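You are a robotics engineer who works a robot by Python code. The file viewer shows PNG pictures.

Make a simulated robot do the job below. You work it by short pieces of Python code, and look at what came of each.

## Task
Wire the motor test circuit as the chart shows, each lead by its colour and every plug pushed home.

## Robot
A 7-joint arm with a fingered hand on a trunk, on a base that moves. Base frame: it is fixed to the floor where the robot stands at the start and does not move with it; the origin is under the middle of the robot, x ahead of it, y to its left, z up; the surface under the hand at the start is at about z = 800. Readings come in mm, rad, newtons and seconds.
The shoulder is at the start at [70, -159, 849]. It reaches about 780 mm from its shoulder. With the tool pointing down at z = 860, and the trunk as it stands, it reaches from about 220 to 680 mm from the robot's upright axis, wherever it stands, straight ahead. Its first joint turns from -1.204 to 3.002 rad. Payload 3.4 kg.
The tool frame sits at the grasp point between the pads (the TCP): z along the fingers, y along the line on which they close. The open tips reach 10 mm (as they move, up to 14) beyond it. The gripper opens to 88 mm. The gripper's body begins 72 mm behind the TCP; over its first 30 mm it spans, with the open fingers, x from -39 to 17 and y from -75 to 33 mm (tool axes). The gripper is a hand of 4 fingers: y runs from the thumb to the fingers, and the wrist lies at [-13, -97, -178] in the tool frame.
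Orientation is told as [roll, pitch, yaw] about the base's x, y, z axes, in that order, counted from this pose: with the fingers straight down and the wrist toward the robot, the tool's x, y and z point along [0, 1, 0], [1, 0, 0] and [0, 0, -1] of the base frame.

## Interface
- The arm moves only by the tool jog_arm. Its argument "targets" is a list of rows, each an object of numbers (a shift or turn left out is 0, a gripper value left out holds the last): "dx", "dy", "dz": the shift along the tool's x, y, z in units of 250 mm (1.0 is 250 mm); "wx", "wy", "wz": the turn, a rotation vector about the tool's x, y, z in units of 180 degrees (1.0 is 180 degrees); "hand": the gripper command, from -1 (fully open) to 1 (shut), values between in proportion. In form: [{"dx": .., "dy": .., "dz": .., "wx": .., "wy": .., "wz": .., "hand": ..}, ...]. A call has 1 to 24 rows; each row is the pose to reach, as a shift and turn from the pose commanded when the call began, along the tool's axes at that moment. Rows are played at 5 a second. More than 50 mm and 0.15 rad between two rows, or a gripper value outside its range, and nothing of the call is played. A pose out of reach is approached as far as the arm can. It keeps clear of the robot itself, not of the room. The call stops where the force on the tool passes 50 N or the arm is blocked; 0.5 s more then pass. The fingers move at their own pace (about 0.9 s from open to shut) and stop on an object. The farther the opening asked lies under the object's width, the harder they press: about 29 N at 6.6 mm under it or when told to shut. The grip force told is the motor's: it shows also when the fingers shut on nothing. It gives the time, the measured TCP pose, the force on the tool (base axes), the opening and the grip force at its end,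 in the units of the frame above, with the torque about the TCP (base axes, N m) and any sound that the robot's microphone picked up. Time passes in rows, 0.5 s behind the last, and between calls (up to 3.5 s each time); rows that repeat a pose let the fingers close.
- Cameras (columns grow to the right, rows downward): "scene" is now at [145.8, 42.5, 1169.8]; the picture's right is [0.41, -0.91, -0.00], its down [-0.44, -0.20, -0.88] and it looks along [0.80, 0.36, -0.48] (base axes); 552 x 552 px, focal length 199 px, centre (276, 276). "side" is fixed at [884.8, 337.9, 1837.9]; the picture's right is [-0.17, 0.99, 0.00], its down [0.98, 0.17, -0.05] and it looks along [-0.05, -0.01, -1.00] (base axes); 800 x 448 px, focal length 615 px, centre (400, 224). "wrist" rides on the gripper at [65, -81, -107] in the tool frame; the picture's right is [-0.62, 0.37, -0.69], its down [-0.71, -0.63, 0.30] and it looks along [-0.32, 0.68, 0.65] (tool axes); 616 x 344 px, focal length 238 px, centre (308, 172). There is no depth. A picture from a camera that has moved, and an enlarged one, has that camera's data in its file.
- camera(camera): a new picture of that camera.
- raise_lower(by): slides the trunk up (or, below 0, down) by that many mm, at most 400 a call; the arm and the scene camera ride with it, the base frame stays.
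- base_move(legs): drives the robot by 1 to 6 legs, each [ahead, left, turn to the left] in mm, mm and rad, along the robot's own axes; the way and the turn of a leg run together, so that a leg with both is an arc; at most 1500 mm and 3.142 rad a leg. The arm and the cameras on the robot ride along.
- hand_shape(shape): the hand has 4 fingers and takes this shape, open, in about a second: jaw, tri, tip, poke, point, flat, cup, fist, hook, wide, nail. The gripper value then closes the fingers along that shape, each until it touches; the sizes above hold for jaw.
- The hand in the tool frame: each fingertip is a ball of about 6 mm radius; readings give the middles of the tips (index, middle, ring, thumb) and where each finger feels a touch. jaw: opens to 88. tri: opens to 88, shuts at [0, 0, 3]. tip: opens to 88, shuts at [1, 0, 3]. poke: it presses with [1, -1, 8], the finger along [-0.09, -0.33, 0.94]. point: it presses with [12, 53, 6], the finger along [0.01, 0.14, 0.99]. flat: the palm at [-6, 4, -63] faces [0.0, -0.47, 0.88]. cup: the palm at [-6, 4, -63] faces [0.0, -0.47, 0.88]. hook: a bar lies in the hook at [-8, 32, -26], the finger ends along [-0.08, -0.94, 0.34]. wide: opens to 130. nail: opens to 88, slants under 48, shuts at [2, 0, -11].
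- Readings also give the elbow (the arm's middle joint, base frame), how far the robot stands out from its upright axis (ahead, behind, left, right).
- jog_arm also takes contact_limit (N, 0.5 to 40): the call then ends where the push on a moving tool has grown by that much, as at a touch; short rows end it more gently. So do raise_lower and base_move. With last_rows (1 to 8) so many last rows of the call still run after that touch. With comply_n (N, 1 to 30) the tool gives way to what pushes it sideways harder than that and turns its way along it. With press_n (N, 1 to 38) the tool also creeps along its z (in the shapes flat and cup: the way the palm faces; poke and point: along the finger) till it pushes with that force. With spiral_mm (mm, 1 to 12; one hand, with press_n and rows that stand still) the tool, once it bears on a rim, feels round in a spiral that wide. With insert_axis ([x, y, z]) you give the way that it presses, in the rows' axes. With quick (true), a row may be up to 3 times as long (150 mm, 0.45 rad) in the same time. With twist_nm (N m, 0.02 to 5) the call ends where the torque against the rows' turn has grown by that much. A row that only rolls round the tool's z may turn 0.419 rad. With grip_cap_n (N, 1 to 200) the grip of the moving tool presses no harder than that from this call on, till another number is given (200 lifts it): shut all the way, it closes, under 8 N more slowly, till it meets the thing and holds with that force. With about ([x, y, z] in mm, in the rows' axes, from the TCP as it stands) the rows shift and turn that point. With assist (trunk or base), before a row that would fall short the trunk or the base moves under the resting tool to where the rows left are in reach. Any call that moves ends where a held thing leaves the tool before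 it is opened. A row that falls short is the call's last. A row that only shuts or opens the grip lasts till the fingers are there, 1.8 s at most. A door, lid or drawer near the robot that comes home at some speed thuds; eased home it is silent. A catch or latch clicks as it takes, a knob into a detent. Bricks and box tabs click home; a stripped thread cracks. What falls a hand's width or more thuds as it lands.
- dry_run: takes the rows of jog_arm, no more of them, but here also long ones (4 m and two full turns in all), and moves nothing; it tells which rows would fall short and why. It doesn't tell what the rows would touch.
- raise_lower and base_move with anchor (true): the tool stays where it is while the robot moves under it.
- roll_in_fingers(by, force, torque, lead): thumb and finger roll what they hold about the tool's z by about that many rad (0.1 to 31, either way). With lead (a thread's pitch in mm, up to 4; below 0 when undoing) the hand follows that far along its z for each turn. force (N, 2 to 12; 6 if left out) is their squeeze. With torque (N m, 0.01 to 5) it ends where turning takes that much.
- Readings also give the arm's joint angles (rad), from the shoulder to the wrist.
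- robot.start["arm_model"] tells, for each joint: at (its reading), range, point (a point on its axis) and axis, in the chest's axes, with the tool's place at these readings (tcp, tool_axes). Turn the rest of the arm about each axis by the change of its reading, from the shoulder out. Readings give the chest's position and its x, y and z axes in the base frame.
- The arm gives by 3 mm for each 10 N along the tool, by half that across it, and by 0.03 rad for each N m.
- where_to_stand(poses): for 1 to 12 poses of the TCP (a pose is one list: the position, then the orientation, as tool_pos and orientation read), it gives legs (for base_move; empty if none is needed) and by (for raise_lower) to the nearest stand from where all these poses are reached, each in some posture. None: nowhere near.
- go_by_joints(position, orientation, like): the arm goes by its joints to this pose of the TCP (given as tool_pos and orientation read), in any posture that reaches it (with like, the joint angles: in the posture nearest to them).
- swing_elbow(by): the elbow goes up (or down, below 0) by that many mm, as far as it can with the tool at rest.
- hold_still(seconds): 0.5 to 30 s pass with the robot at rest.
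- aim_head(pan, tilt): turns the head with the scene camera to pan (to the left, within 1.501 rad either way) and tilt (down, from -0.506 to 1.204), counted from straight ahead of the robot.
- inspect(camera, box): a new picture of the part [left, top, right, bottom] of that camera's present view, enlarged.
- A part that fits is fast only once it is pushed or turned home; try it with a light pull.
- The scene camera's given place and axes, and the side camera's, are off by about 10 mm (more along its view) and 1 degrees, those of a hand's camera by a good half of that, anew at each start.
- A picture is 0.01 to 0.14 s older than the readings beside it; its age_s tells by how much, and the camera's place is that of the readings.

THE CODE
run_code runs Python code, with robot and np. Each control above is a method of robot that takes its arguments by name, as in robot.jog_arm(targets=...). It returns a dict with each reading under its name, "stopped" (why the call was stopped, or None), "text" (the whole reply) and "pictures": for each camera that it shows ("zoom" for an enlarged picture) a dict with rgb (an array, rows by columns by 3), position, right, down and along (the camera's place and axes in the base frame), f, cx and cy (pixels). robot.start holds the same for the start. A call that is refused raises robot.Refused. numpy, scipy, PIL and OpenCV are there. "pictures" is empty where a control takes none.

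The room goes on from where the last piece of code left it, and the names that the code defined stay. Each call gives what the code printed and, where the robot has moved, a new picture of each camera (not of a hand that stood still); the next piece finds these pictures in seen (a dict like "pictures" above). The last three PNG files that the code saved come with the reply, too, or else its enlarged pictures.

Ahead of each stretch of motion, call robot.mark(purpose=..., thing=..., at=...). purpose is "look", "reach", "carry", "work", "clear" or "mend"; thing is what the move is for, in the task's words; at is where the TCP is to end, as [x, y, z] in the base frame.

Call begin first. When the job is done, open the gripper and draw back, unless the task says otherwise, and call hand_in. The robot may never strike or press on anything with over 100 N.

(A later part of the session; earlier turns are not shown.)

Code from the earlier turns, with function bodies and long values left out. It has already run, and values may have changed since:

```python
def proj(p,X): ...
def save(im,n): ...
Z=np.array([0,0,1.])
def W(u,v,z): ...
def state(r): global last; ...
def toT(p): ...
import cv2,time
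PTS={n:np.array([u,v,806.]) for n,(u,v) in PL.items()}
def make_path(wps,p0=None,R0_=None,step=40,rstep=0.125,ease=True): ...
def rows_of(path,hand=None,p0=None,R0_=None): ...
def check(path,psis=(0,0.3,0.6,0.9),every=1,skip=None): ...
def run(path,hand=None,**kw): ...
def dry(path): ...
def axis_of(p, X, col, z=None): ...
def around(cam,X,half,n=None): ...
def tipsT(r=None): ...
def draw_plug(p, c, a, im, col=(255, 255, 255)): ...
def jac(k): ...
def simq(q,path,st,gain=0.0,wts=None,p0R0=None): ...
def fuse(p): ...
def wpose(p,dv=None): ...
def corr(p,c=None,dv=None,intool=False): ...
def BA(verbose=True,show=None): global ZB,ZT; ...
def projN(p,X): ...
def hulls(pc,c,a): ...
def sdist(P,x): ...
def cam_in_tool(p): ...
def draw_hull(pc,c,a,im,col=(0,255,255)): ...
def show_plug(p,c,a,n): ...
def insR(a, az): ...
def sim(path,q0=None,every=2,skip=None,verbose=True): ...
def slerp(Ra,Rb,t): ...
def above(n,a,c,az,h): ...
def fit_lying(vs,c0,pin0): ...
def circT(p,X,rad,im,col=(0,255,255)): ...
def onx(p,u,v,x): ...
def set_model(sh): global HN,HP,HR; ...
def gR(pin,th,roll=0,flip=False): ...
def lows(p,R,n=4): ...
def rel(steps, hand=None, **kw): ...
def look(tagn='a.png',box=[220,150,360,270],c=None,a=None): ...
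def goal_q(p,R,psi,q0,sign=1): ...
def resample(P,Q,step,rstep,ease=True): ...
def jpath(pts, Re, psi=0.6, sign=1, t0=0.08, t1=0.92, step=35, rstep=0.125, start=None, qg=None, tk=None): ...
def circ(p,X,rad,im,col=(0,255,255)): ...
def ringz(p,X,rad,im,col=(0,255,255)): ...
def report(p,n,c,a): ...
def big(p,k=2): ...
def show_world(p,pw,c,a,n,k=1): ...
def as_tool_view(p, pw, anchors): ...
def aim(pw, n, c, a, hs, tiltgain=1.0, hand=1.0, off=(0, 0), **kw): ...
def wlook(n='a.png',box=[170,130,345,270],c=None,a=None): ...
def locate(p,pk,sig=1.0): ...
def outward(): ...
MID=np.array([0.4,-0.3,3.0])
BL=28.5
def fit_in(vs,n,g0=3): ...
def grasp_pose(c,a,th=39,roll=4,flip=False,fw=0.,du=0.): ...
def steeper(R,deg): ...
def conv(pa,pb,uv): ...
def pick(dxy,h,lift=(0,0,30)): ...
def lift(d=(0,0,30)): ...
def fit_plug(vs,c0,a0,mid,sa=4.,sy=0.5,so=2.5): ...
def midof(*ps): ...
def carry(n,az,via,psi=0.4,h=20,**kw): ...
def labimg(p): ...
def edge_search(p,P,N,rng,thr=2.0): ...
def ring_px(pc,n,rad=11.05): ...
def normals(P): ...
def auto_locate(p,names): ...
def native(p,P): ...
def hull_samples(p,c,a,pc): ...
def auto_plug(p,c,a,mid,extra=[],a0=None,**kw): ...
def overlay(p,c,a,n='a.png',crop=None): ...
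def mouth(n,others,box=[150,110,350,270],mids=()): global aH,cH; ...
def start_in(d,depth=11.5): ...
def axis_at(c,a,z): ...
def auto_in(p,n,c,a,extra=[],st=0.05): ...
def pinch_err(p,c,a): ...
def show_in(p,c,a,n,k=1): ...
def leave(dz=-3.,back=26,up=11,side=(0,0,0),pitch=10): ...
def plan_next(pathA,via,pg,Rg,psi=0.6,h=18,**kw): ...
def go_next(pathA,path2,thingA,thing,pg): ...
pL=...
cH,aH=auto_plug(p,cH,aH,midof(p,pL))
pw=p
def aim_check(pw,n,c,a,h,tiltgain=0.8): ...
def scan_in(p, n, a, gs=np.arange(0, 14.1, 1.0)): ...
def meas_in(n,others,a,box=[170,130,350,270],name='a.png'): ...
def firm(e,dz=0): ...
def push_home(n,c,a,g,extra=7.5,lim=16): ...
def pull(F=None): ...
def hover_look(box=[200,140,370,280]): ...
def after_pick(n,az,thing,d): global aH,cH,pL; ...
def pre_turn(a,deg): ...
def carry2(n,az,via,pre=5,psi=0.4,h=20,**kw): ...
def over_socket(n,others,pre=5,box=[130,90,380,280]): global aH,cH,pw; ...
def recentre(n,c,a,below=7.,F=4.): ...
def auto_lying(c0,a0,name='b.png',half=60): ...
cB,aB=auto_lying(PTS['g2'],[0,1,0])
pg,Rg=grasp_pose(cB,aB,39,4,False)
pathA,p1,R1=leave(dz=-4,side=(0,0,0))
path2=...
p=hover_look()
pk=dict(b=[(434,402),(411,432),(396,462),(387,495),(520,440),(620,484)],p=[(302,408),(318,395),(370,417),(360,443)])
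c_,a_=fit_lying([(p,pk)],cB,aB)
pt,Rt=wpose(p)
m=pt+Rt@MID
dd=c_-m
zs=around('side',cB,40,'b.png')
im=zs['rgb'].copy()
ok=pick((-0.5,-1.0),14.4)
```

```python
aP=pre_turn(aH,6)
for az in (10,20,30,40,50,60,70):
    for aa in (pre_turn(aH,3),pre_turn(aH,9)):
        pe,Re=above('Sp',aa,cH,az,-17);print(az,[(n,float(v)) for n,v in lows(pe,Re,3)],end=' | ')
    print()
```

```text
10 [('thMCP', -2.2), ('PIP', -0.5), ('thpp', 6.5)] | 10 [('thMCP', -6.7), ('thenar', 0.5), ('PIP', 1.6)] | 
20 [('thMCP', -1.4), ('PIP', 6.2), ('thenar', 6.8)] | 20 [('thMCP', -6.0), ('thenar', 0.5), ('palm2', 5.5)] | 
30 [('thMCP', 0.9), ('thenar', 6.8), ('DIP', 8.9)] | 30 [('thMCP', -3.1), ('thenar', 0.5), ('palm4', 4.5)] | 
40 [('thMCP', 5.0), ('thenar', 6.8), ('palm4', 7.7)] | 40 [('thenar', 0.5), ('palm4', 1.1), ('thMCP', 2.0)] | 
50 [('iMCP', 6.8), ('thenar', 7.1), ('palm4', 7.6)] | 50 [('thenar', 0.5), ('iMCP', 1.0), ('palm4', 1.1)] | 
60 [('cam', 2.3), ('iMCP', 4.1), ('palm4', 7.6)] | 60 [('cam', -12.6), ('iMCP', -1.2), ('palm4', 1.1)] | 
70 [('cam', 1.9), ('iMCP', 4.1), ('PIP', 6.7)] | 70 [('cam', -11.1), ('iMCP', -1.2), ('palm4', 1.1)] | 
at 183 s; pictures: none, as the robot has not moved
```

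```python
aP=pre_turn(aH,6);pe,Re=above('Sp',aP,cH,48,20)
for psi,t0,t1 in((0.4,0.08,0.8),(0.4,0.03,0.6),(0.2,0.03,0.7),(0.6,0.03,0.7)):
    path=jpath([np.array([910,440,920.]),np.array([880,330,960.]),np.array([872,160,958.]),pe+np.array([28,12,32]),pe],Re,rstep=0.12,psi=psi,t0=t0,t1=t1)
    print(psi,t0,t1,end=' ');sim(path,verbose=t1==0.6,every=3)
```

```text
0.4 0.08 0.8 n 26 min arm 82 env 63 low 23 lim 0.18 | max err 0.1 dq 0.20 end [ 1.89  0.77  0.24  1.7   2.06  1.6  -1.07] psi 0.53 arm 126 env 130 thIP low 23 DIP
0.4 0.03 0.6 0 [966. 455. 851.] [1.68 0.4  0.55 1.44 0.22 0.51 0.09] psi 0.68 arm 113 env 73 DIP low 47 DIP lim 0.80 err 0.0 dq 0.00
3 [917. 444. 911.] [ 1.96  0.21  0.49  1.75  0.8   0.86 -0.04] psi 0.58 arm 108 env 43 cam low 77 thIP lim 0.61 err 0.1 dq 0.21
6 [899. 422. 935.] [ 2.03  0.1   0.56  1.71  1.33  1.09 -0.28] psi 0.56 arm 73 env 17 cam low 98 thIP lim 0.50 err 0.1 dq 0.15
9 [888. 381. 952.] [ 2.04  0.1   0.61  1.61  1.67  1.33 -0.51] psi 0.60 arm 51 env 20 cam low 114 thIP lim 0.50 err 0.1 dq 0.10
12 [881. 338. 960.] [ 1.98  0.14  0.62  1.45  1.9   1.56 -0.72] psi 0.63 arm 45 env 41 cam low 121 thIP lim 0.45 err 0.1 dq 0.07
15 [878. 300. 960.] [ 1.87  0.19  0.61  1.24  2.07  1.77 -0.92] psi 0.65 arm 56 env 60 wrist low 120 thIP lim 0.23 err 0.1 dq 0.07
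18 [876. 255. 960.] [ 1.76  0.28  0.6   1.06  2.19  1.96 -1.11] psi 0.66 arm 96 env 100 wrist low 118 thIP lim 0.04 err 0.1 dq 0.06
21 [874. 180. 958.] [ 1.77  0.45  0.5   1.12  2.25  1.99 -1.25] psi 0.61 arm 59 env 63 wrist low 100 DIP lim 0.01 err 0.1 dq 0.14
24 [846.  87. 944.] [ 1.92  0.7   0.37  1.48  2.12  1.83 -1.18] psi 0.62 arm 87 env 91 wrist low 71 DIP lim 0.17 err 0.1 dq 0.11
27 [793.  38. 898.] [ 1.89  0.81  0.28  1.69  2.02  1.66 -1.06] psi 0.60 arm 126 env 135 thIP low 31 DIP lim 0.35 err 0.0 dq 0.05
28 [787.  37. 890.] [ 1.87  0.81  0.28  1.7   2.02  1.64 -1.05] psi 0.59 arm 124 env 130 thIP low 23 DIP lim 0.37 err 0.0 dq 0.02
n 29 min arm 45 env 15 low 23 lim 0.00 | max err 16.7 dq 0.21 end [ 1.87  0.81  0.28  1.7   2.02  1.64 -1.05] psi 0.59 arm 124 env 130 thIP low 23 DIP
0.2 0.03 0.7 n 27 min arm 62 env 33 low 23 lim 0.09 | max err 0.1 dq 0.23 end [ 1.89  0.76  0.23  1.7   2.06  1.59 -1.07] psi 0.53 arm 127 env 130 thIP low 23 DIP
0.6 0.03 0.7 n 27 min arm 62 env 36 low 23 lim 0.03 | max err 0.1 dq 0.20 end [ 1.85  0.85  0.34  1.7   1.98  1.67 -1.03] psi 0.65 arm 122 env 130 thIP low 23 DIP
at 183 s; pictures: none, as the robot has not moved
```

```python
path=jpath([np.array([910,440,920.]),np.array([880,330,960.]),np.array([872,160,958.]),pe+np.array([28,12,32]),pe],Re,rstep=0.132,step=38.5,psi=0.4,t0=0.08,t1=0.84);sim(path,verbose=False)
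t=robot.dry_run(targets=rows_of(path[:24]))['text'];print(t[:60])
if 'every row is in reach' in t and len(path)<=24:
    robot.mark(purpose='carry',thing='green lead, left plug to motor sense plus',at=list(W(*(pe-Z*20))))
    r=run(path,hand=1.0)
    d,ax=over_socket('Sp',['Vp'])
```

```text
n 24 min arm 89 env 66 low 23 lim 0.23 | max err 0.1 dq 0.21 end [ 1.89  0.76  0.22  1.7   2.07  1.59 -1.07] psi 0.51 arm 127 env 130 thIP low 23 DIP
every row is in reach
fingertips at the last pose, as now be
t 188.0 stopped None | p [786.3  34.4 888.5] F [-0.1  0.9 -0.2] open 5.3 grip 3.6 | q [ 1.89  0.77  0.23  1.7   2.06  1.59 -1.07] psi 0.53 armclr 126 chest z 1213
    touch : [[-0.3, 6.7, 4.3], None, None, [0.2, -5.0, 3.8]]
view fix [-0.05  0.01  0.  ] [0.1  0.23 0.32] inliers 87 of 96
c [-0.81  0.63  6.19] a [0.836 0.012 0.549] tip [22.8   0.98 21.7 ] sd [0.25 0.46 0.66] [0.9 0.7] rms 0.56 change 2.4 deg out,y,along [3.3 0.7 0.4]
pin tip - socket [-0.78 -3.91 17.2 ] axis [-0.    -0.044 -0.999]
-9 [('iMCP', np.float64(12.7)), ('thMCP', np.float64(13.6)), ('palm4', np.float64(14.0)), ('thenar', np.float64(14.8))]
at 188 s; pictures: scene, wrist, side, a.png
```

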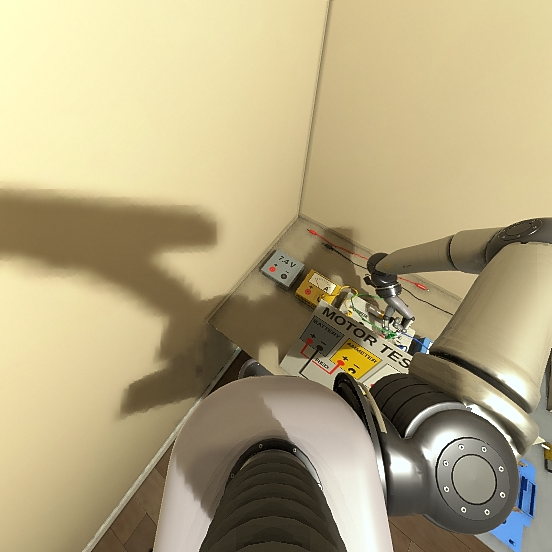

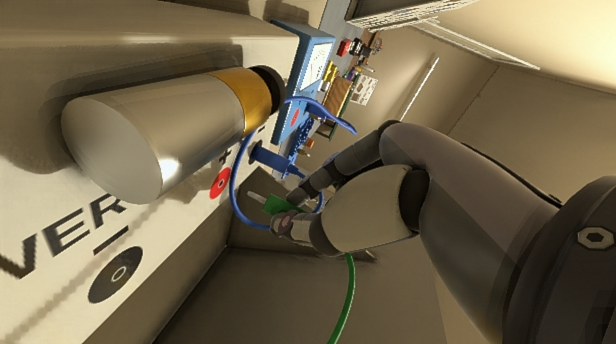

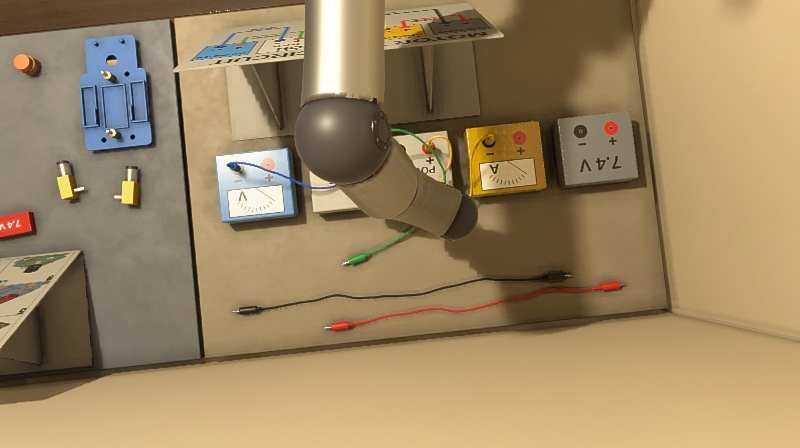

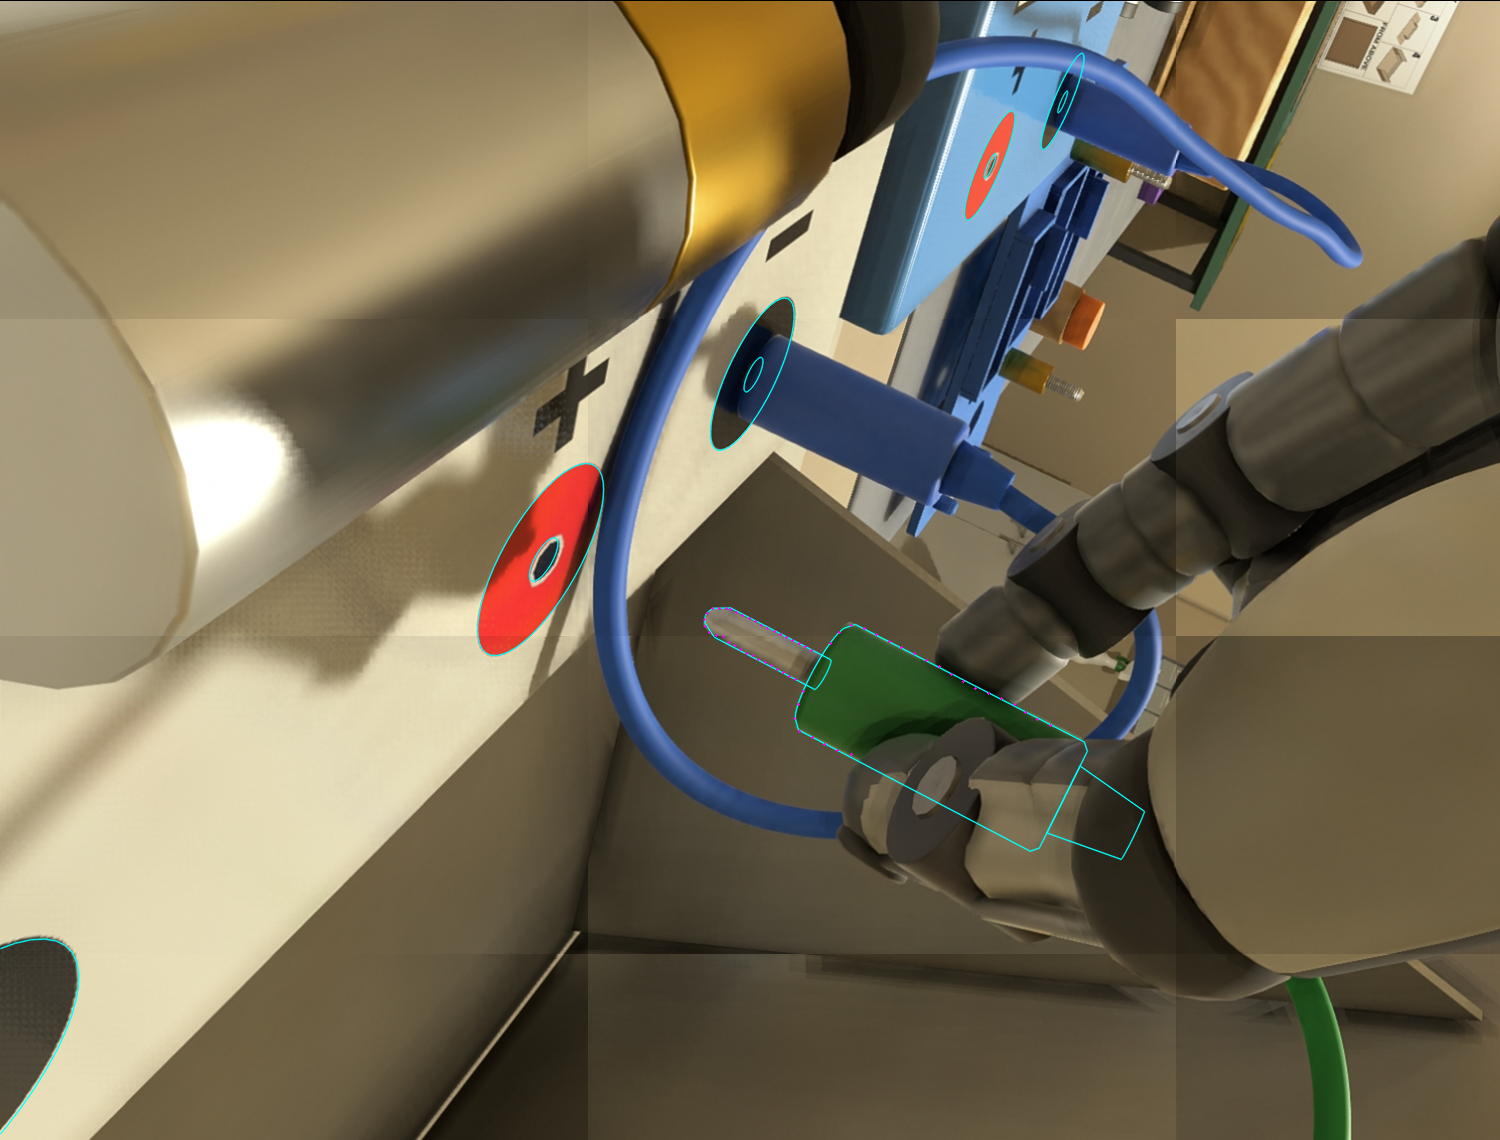

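```python
r=aim(pw,'Sp',cH,aH,[14.5,10,6,3.5,2.4],tiltgain=0.8)
p,d,ax=mouth('Sp',['Pm'],box=[130,110,350,300],mids=(pL,pw))
```

```text
t 189.8 stopped None | p [788.3  38.3 874.9] F [-0.   0.2 -0.4] open 5.3 grip 2.8 | q [ 1.84  0.77  0.26  1.66  2.06  1.56 -1.09] psi 0.53 armclr 123 chest z 1213
    touch : [[0.1, 6.4, 5.3], None, None, [0.3, -5.2, 4.2]]
   tips [0.7, 10.0, 3.6] [-0.2, -9.2, 3.1]
view fix [0.   0.   0.01] [-0.17  0.5   0.24] inliers 65 of 96
c [-0.72  0.61  6.16] a [ 0.848 -0.008  0.53 ] tip [23.23  0.39 21.13] sd [0.23 0.42 0.61] [0.9 0.6] rms 0.48 change 1.7 deg out,y,along [3.1 0.5 0.5]
pin tip - socket [1.06 2.45 3.09] axis [ 0.012  0.02  -1.   ]
at 190 s; pictures: scene, wrist, side, a.png
```

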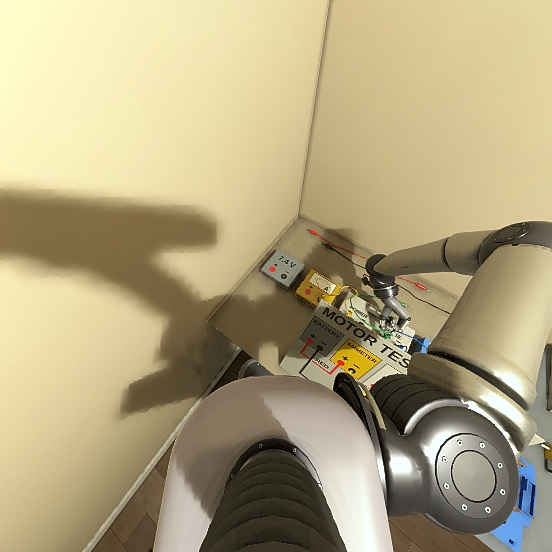

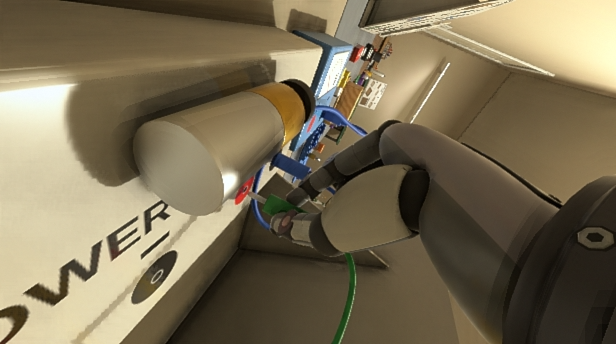

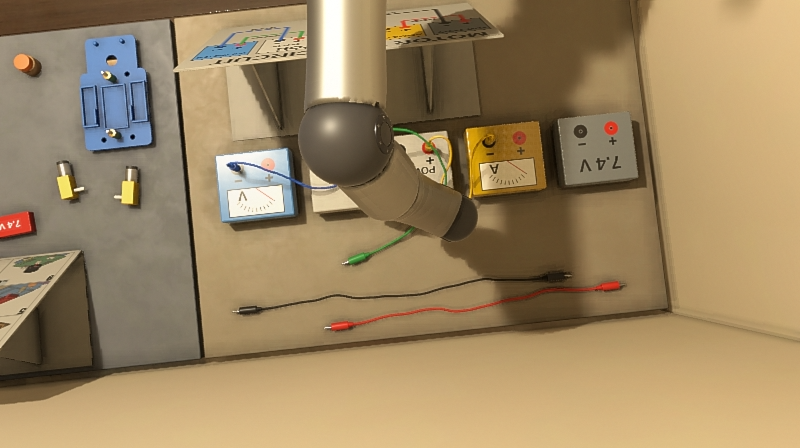

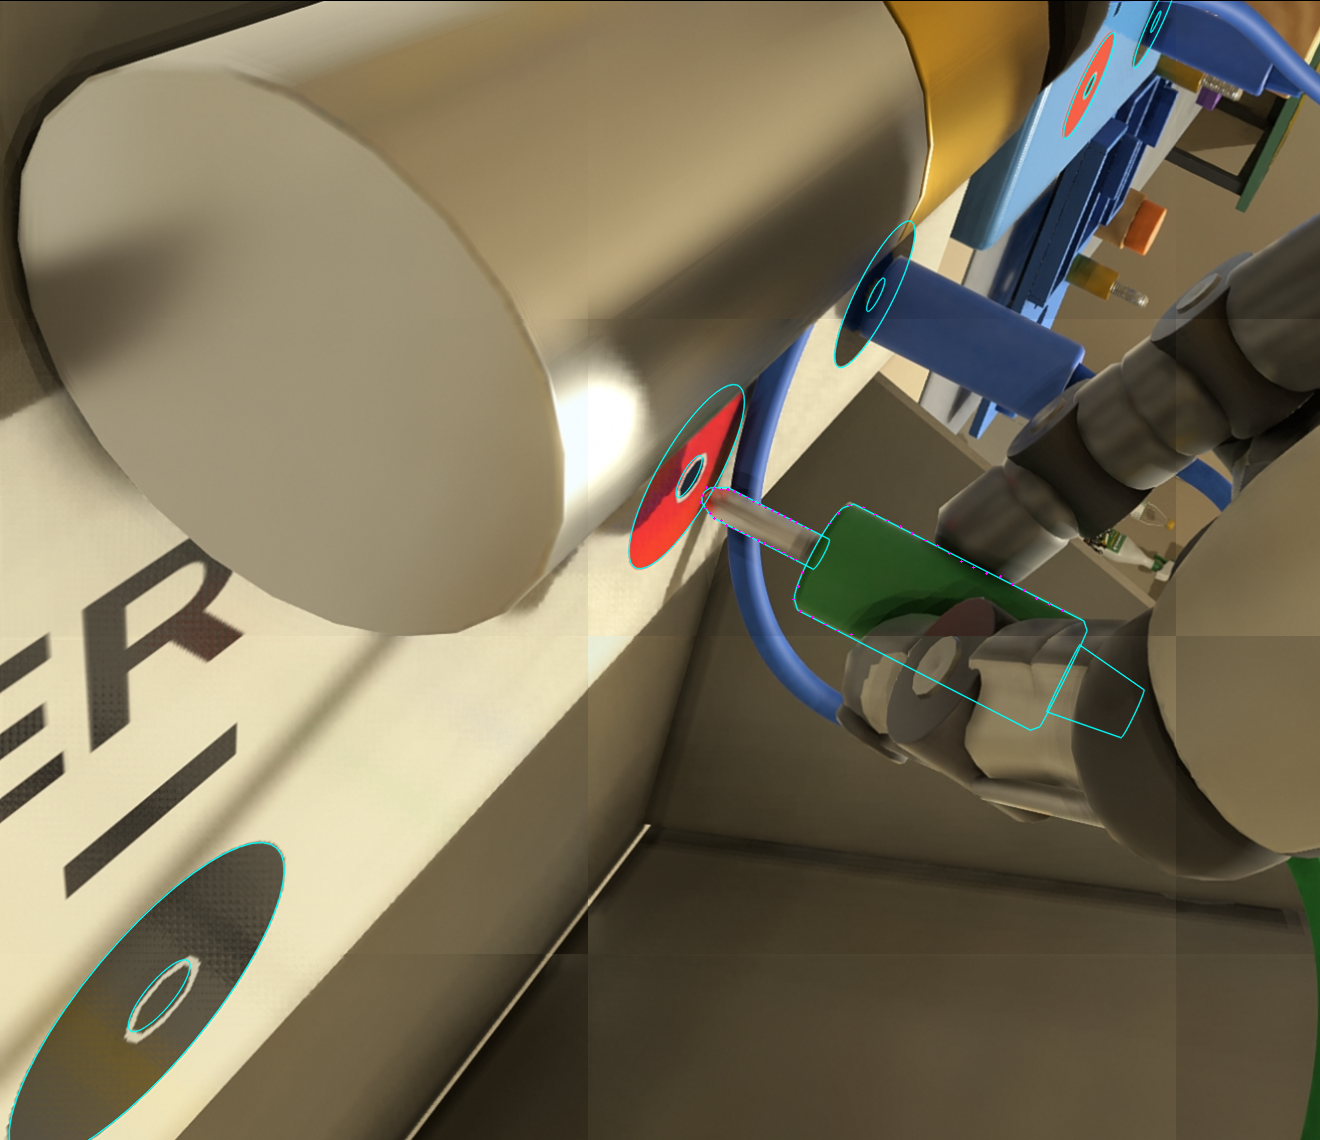

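```python
t=np.array([-d[0],-d[1],-1.7]);r=rel([t*np.array([0.7,0.7,0.4]),t],hand=1)
p,d,ax=mouth('Sp',['Pm'],box=[130,110,350,300],mids=(pL,pw))
```

```text
t 190.5 stopped None | p [787.7  35.4 873.3] F [-0.3 -0.   0.2] open 5.3 grip 2.7 | q [ 1.84  0.77  0.25  1.66  2.05  1.55 -1.09] psi 0.52 armclr 122 chest z 1213
    touch : [[0.0, 7.0, 5.0], None, None, [0.8, -4.2, 3.6]]
   tips [0.7, 10.0, 3.6] [-0.2, -9.2, 3.1] [[787.4, 25.1, 870.7], [783.0, 43.8, 871.9]]
view fix [-0.01  0.01  0.  ] [-0.4   1.3  -0.37] inliers 58 of 96
c [-0.74  0.68  6.27] a [ 0.857 -0.02   0.515] tip [23.47  0.11 20.83] sd [0.23 0.42 0.61] [0.9 0.6] rms 0.55 change 1.2 deg out,y,along [3.2 0.6 0.5]
pin tip - socket [0.6  0.43 1.19] axis [ 0.027  0.036 -0.999]
at 190 s; pictures: scene, wrist, side, a.png
```

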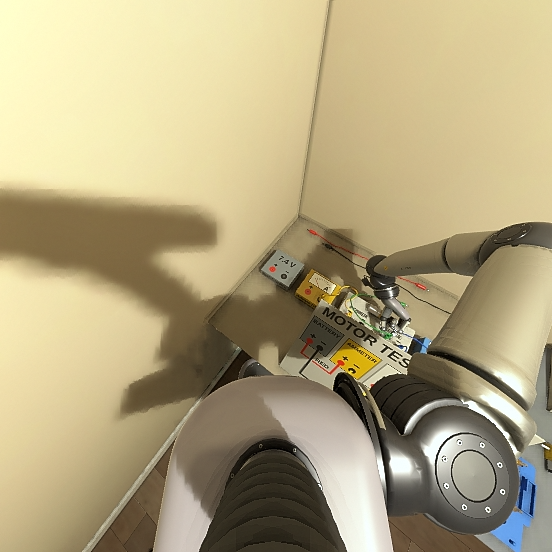

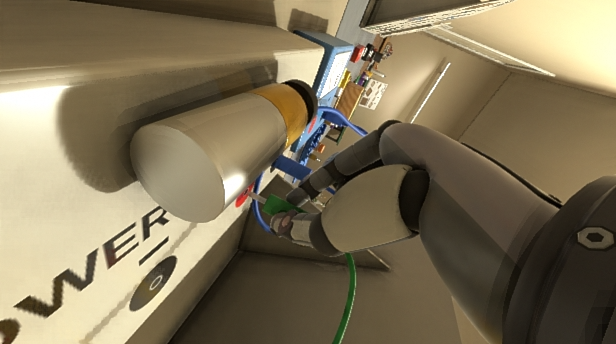

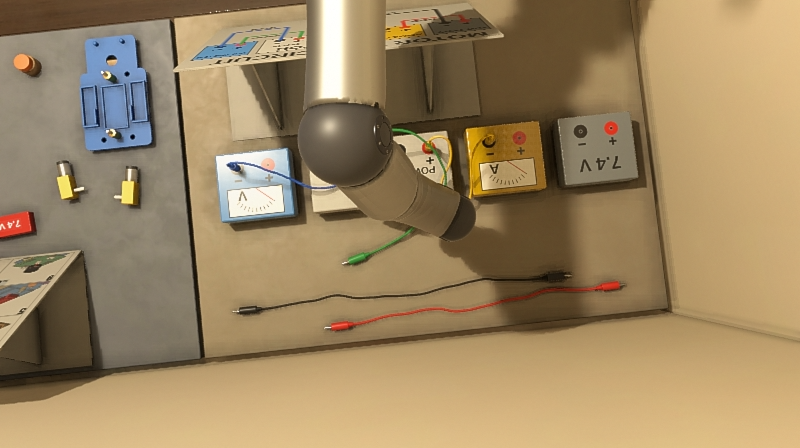

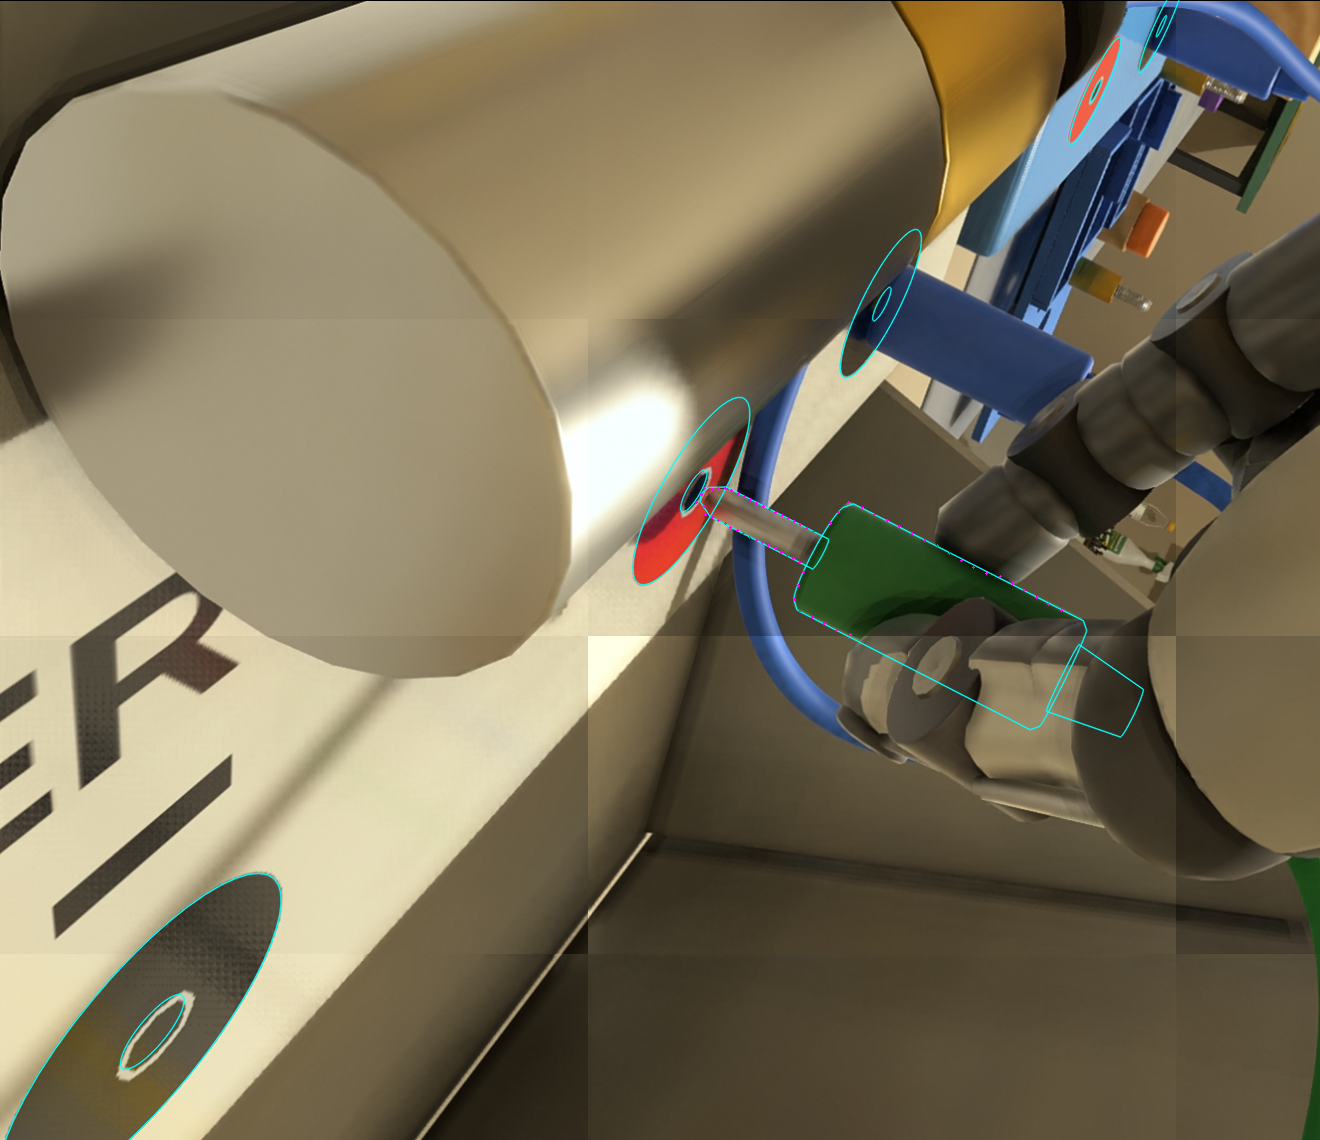

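```python
robot.mark(purpose='work',thing='green plug into motor sense plus',at=list(W(*(state(last)[0]-Z*15))))
r=start_in(d*np.array([0.8,0.5,1]),11.5);print(lows(*state(last)))
p=wlook(box=[140,130,350,330]);auto_locate(p,['Pm']);overlay(p,cH,aH);report(p,'Sp',cH,aH)
```

```text
t 192.9 stopped stopped in row 10: the force on the tool changed by as much as was asked; the commanded pose now lies on the row's line, as far along as the tool got | p [788.1  36.4 861.6] F [ 0.1 -0.4  2. ] open 3.2 grip 5.0 | q [ 1.8   0.76  0.26  1.64  2.05  1.54 -1.1 ] psi 0.51 armclr 119 chest z 1213
    mean force : [-0.01, 1.36, 6.38]
    touch : [[-0.4, 5.5, 5.3], None, None, [-1.0, -5.1, 3.8]]
    stopped in row 10 : the force on the tool changed by as much as was asked; the commanded pose now lies on the row's line, as far along as the tool got
   tips [0.7, 8.9, 4.2] [0.2, -8.6, 2.6] [[787.1, 27.1, 858.6], [784.1, 44.3, 860.1]]
[('iMCP', np.float64(12.0)), ('thMCP', np.float64(12.2)), ('palm4', np.float64(12.7)), ('thenar', np.float64(13.8))]
view fix [-0.    0.    0.01] [-0.6  -0.28  0.23] inliers 48 of 48
pin tip - socket [ 0.61  0.07 -8.93] axis [ 0.026  0.036 -0.999]
at 193 s; pictures: scene, wrist, side, a.png
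```

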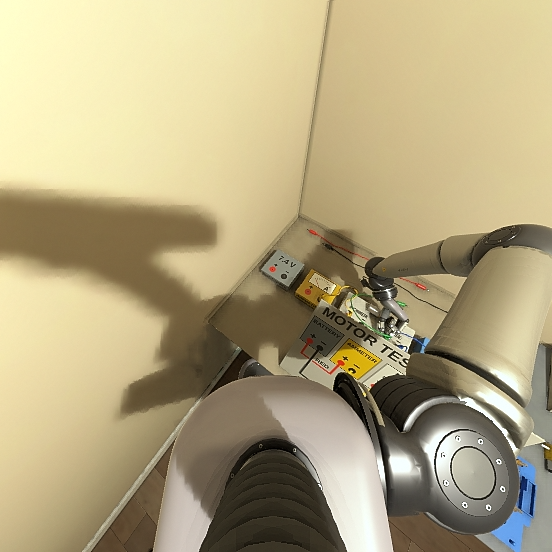

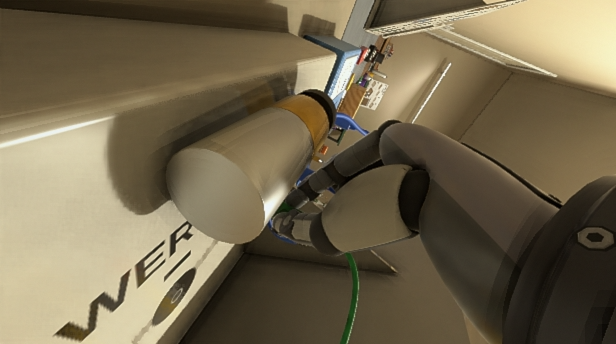

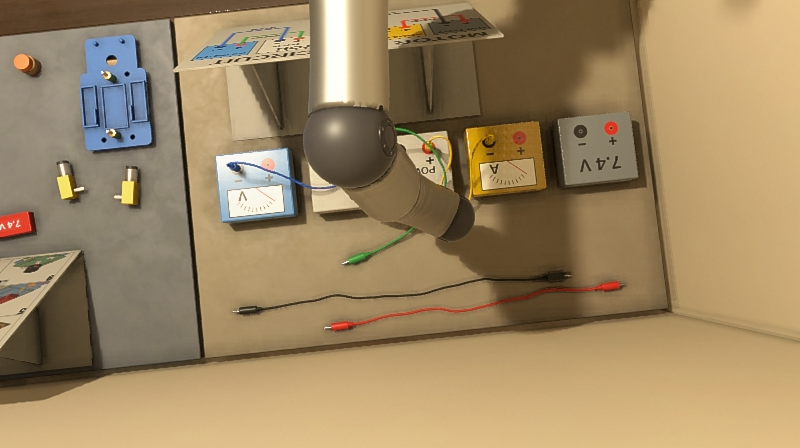

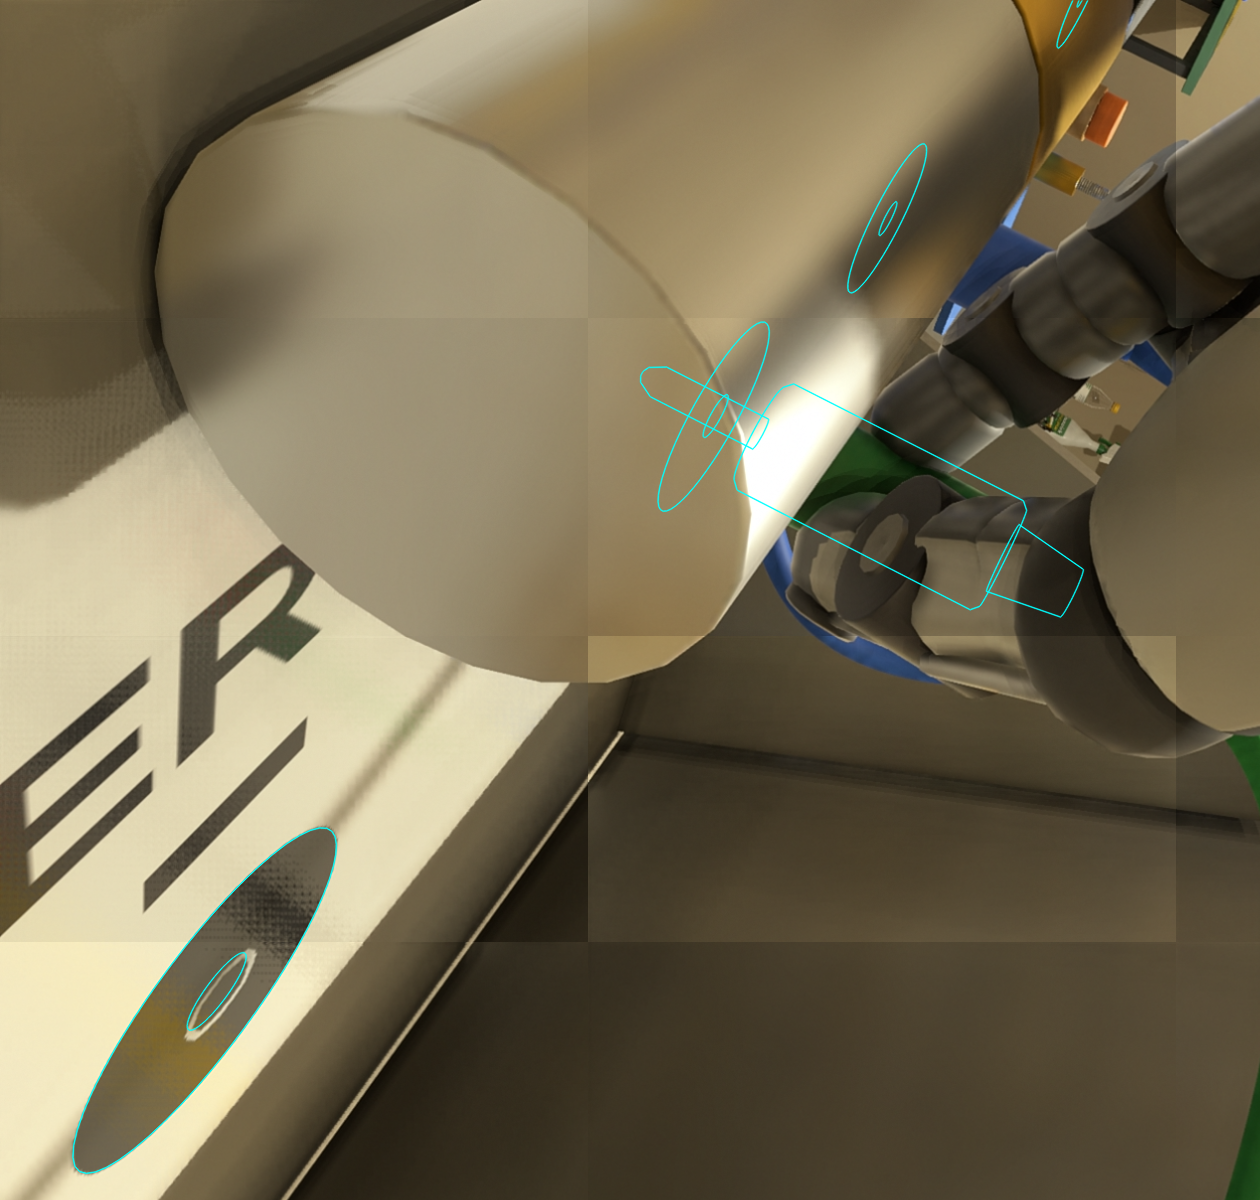

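```python
z=around('scene',PTS['Sp']+np.array([10,0,25]),30);im=z['rgb'].copy()
for g_ in (6,): draw_hull(corr(z),PTS['Sp']+Z*(g_+BL/2),-Z,im)
save(np.hstack([cv2.resize(z['rgb'],None,fx=1.4,fy=1.4),cv2.resize(im,None,fx=1.4,fy=1.4)]),'a.png')
im=p['rgb'].copy();draw_hull(corr(p),PTS['Sp']+Z*(6+BL/2),-Z,im);save(cv2.resize(im[330:720,680:1120],None,fx=2,fy=2),'b.png')
```

```text
at 193 s; pictures: a.png, b.png
```

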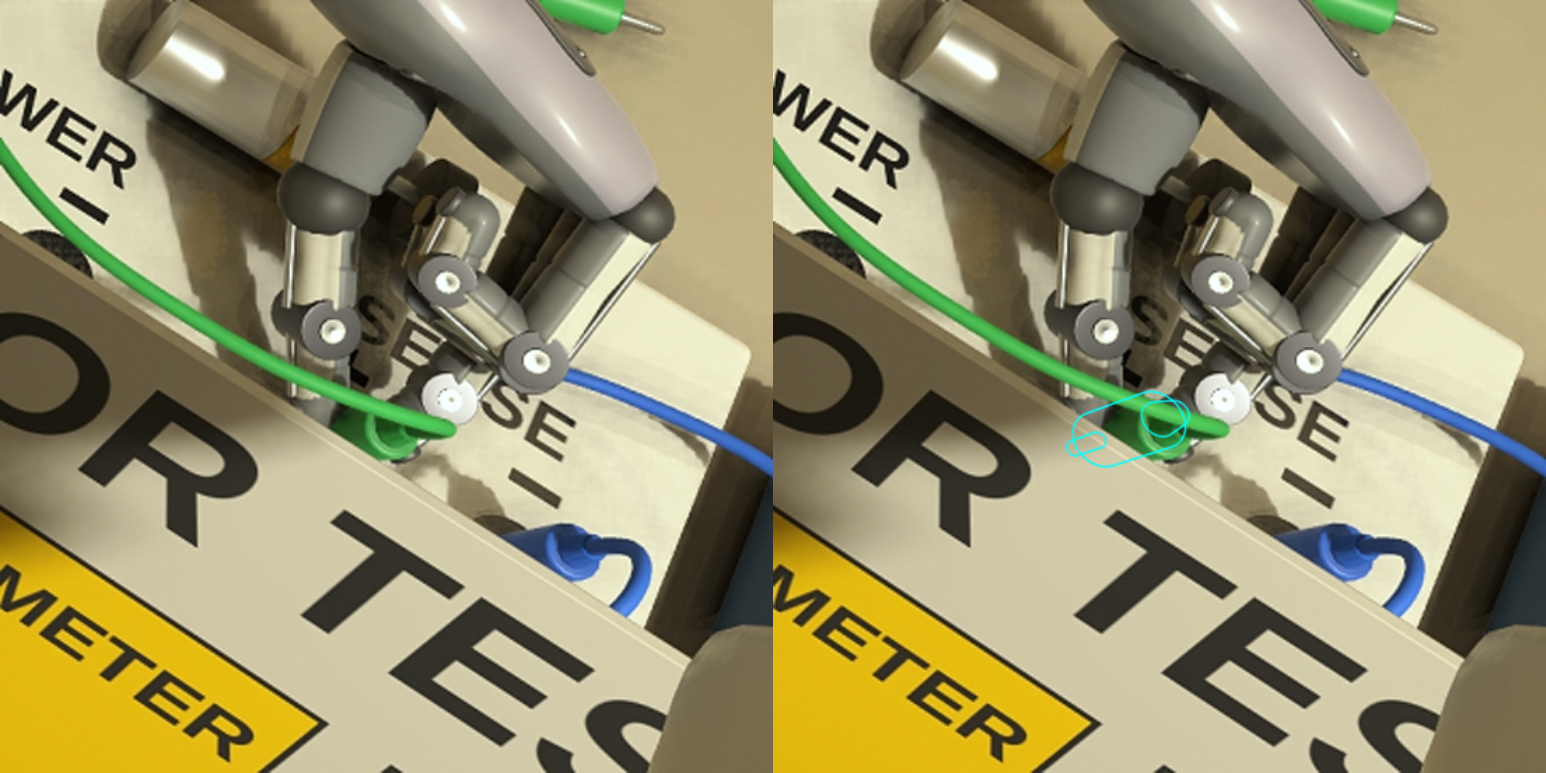

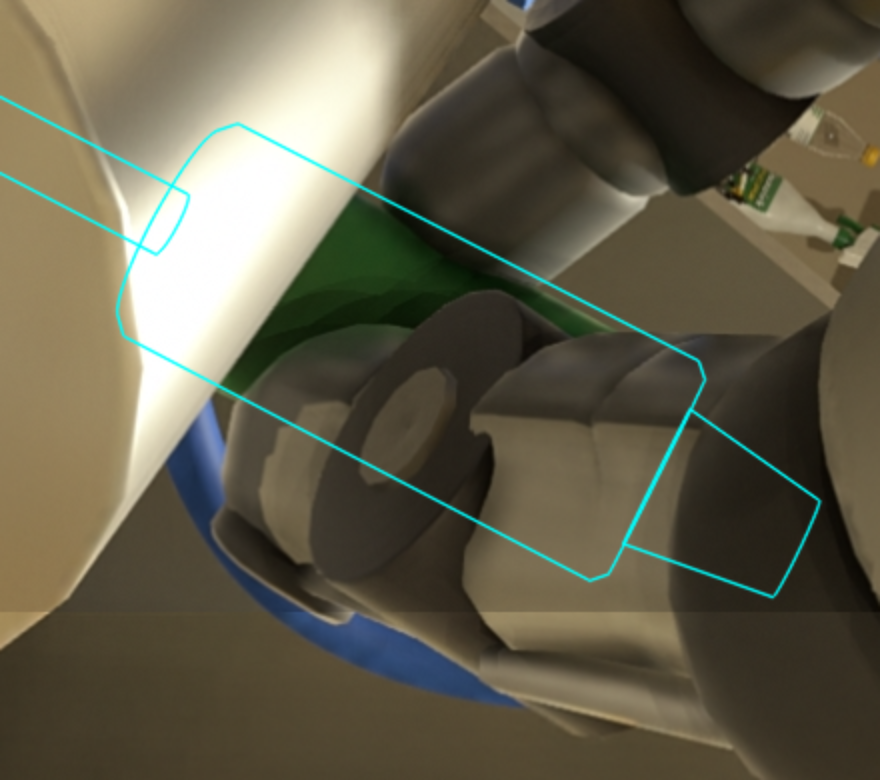

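```python
cI,aI=PTS['Sp']+Z*(6+BL/2),-Z.astype(float)
r=recentre('Sp',cI,aI,F=0.5)
p=wlook(box=[140,130,350,330]);auto_locate(p,['Pm']);e=pinch_err(p,cI,aI);show_in(p,cI,aI,'a.png')
```

```text
shift [-2.7 -0.7  7.6]
t 195.1 stopped None | p [785.2  36.1 868.4] F [ 0.2 -0.6 -1. ] open 11.2 grip 0.0 | q [ 1.83  0.77  0.25  1.67  2.05  1.54 -1.09] psi 0.52 armclr 122 chest z 1213
   tips [1.3, 13.0, 4.6] [-0.4, -14.2, 2.8] [[785.1, 22.8, 864.7], [779.5, 49.4, 867.3]]
view fix [-0.01 -0.    0.01] [-0.38 -0.33  0.46] inliers 36 of 48
pinch [782.   35.3 867.5] plug axis - pinch [-0.16  0.04  0.  ] outward 0.15 y -0.08 below shoulder 7.7
at 195 s; pictures: scene, wrist, side, a.png
```

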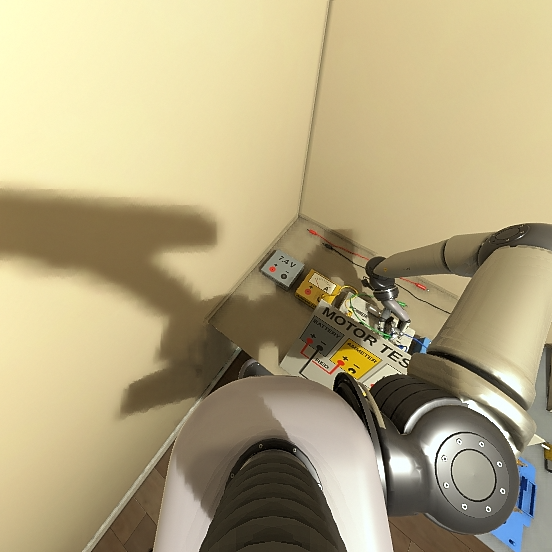

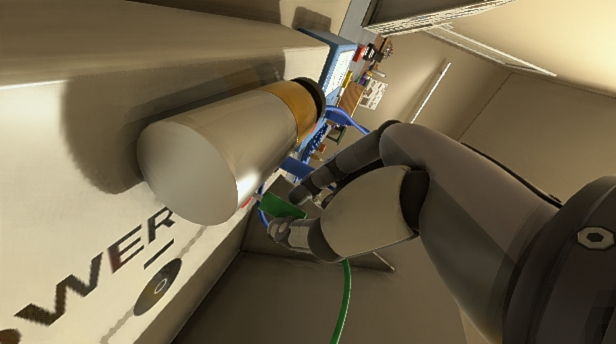

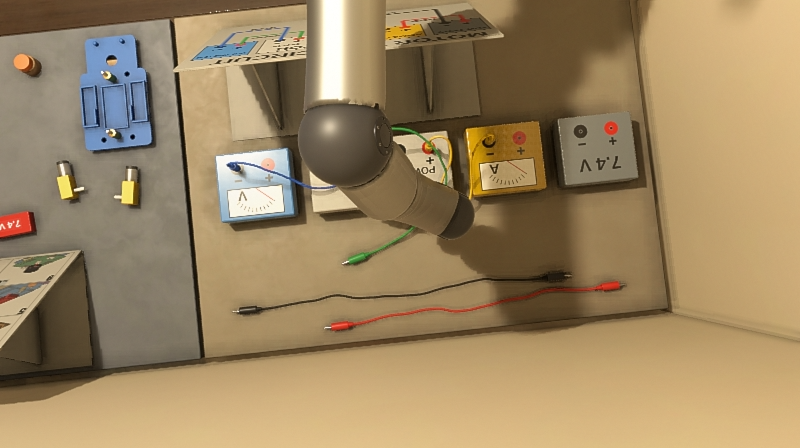

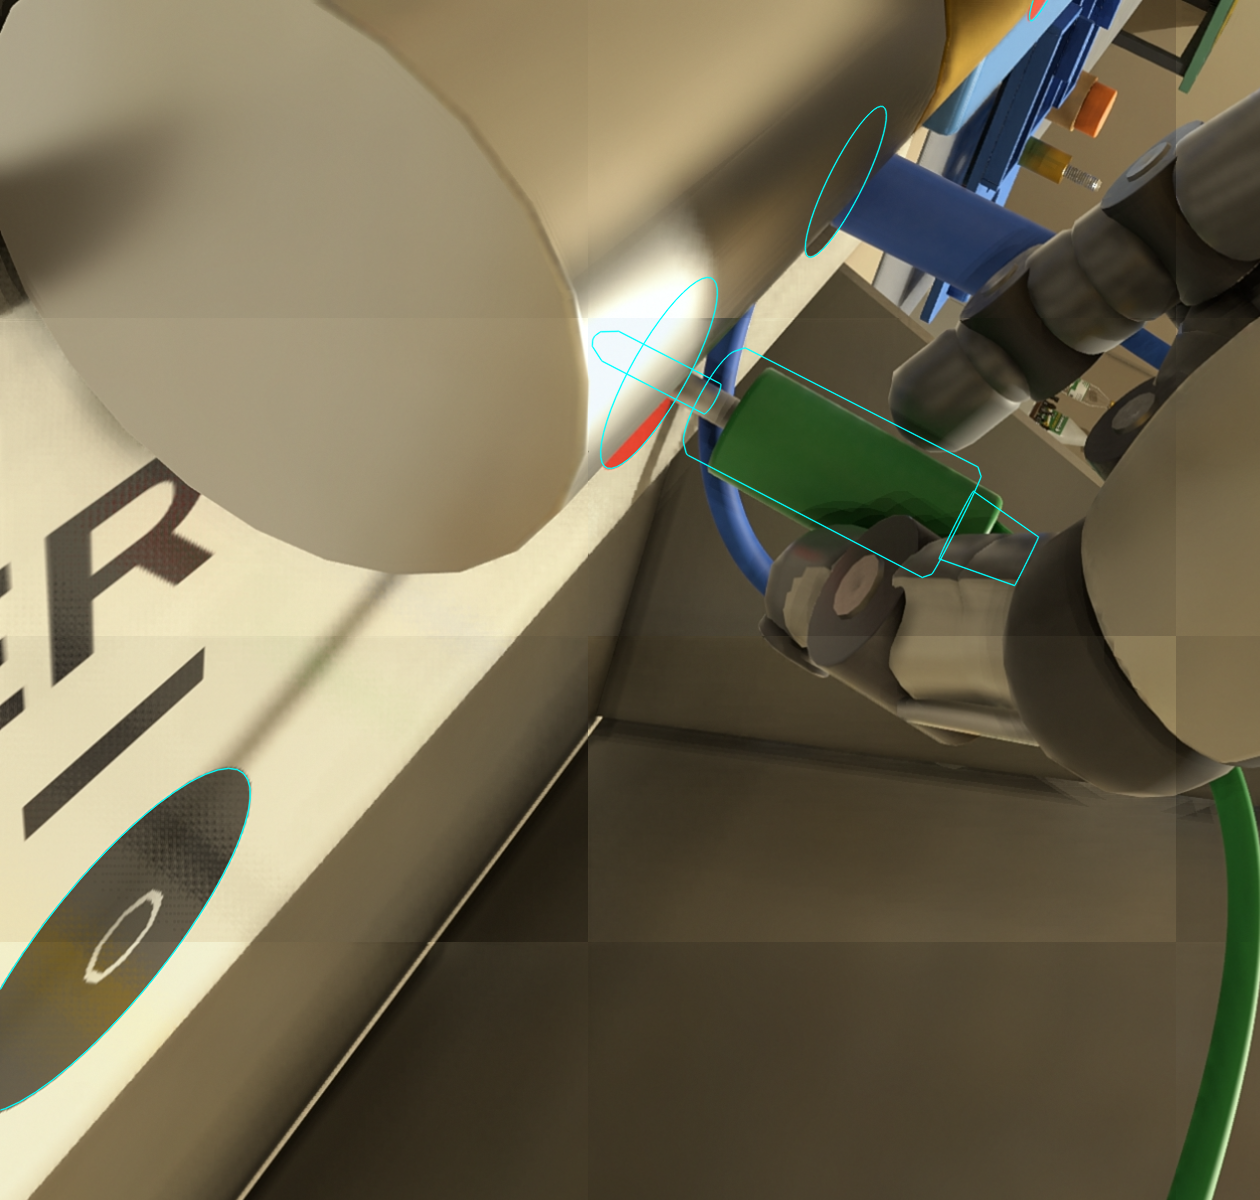

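```python
cI,aI,g=auto_in(p,'Sp',PTS['Sp']+Z*(9.3+BL/2),aI);e=pinch_err(p,cI,aI);show_in(p,cI,aI,'a.png')
z=around('scene',PTS['Sp']+np.array([10,0,25]),30);im=z['rgb'].copy();draw_hull(corr(z),cI,aI,im);draw_hull(corr(z),PTS['Sm']+Z*(BL/2),-Z,im)
save(np.hstack([cv2.resize(z['rgb'],None,fx=1.4,fy=1.4),cv2.resize(im,None,fx=1.4,fy=1.4)]),'b.png')
```

```text
Sp gap 9.48 axis [ 0.031 -0.038 -0.999] rms 0.38
pinch [782.   35.3 867.5] plug axis - pinch [-0.98  1.05  0.  ] outward 0.73 y -1.25 below shoulder 11.1
at 195 s; pictures: a.png, b.png
```

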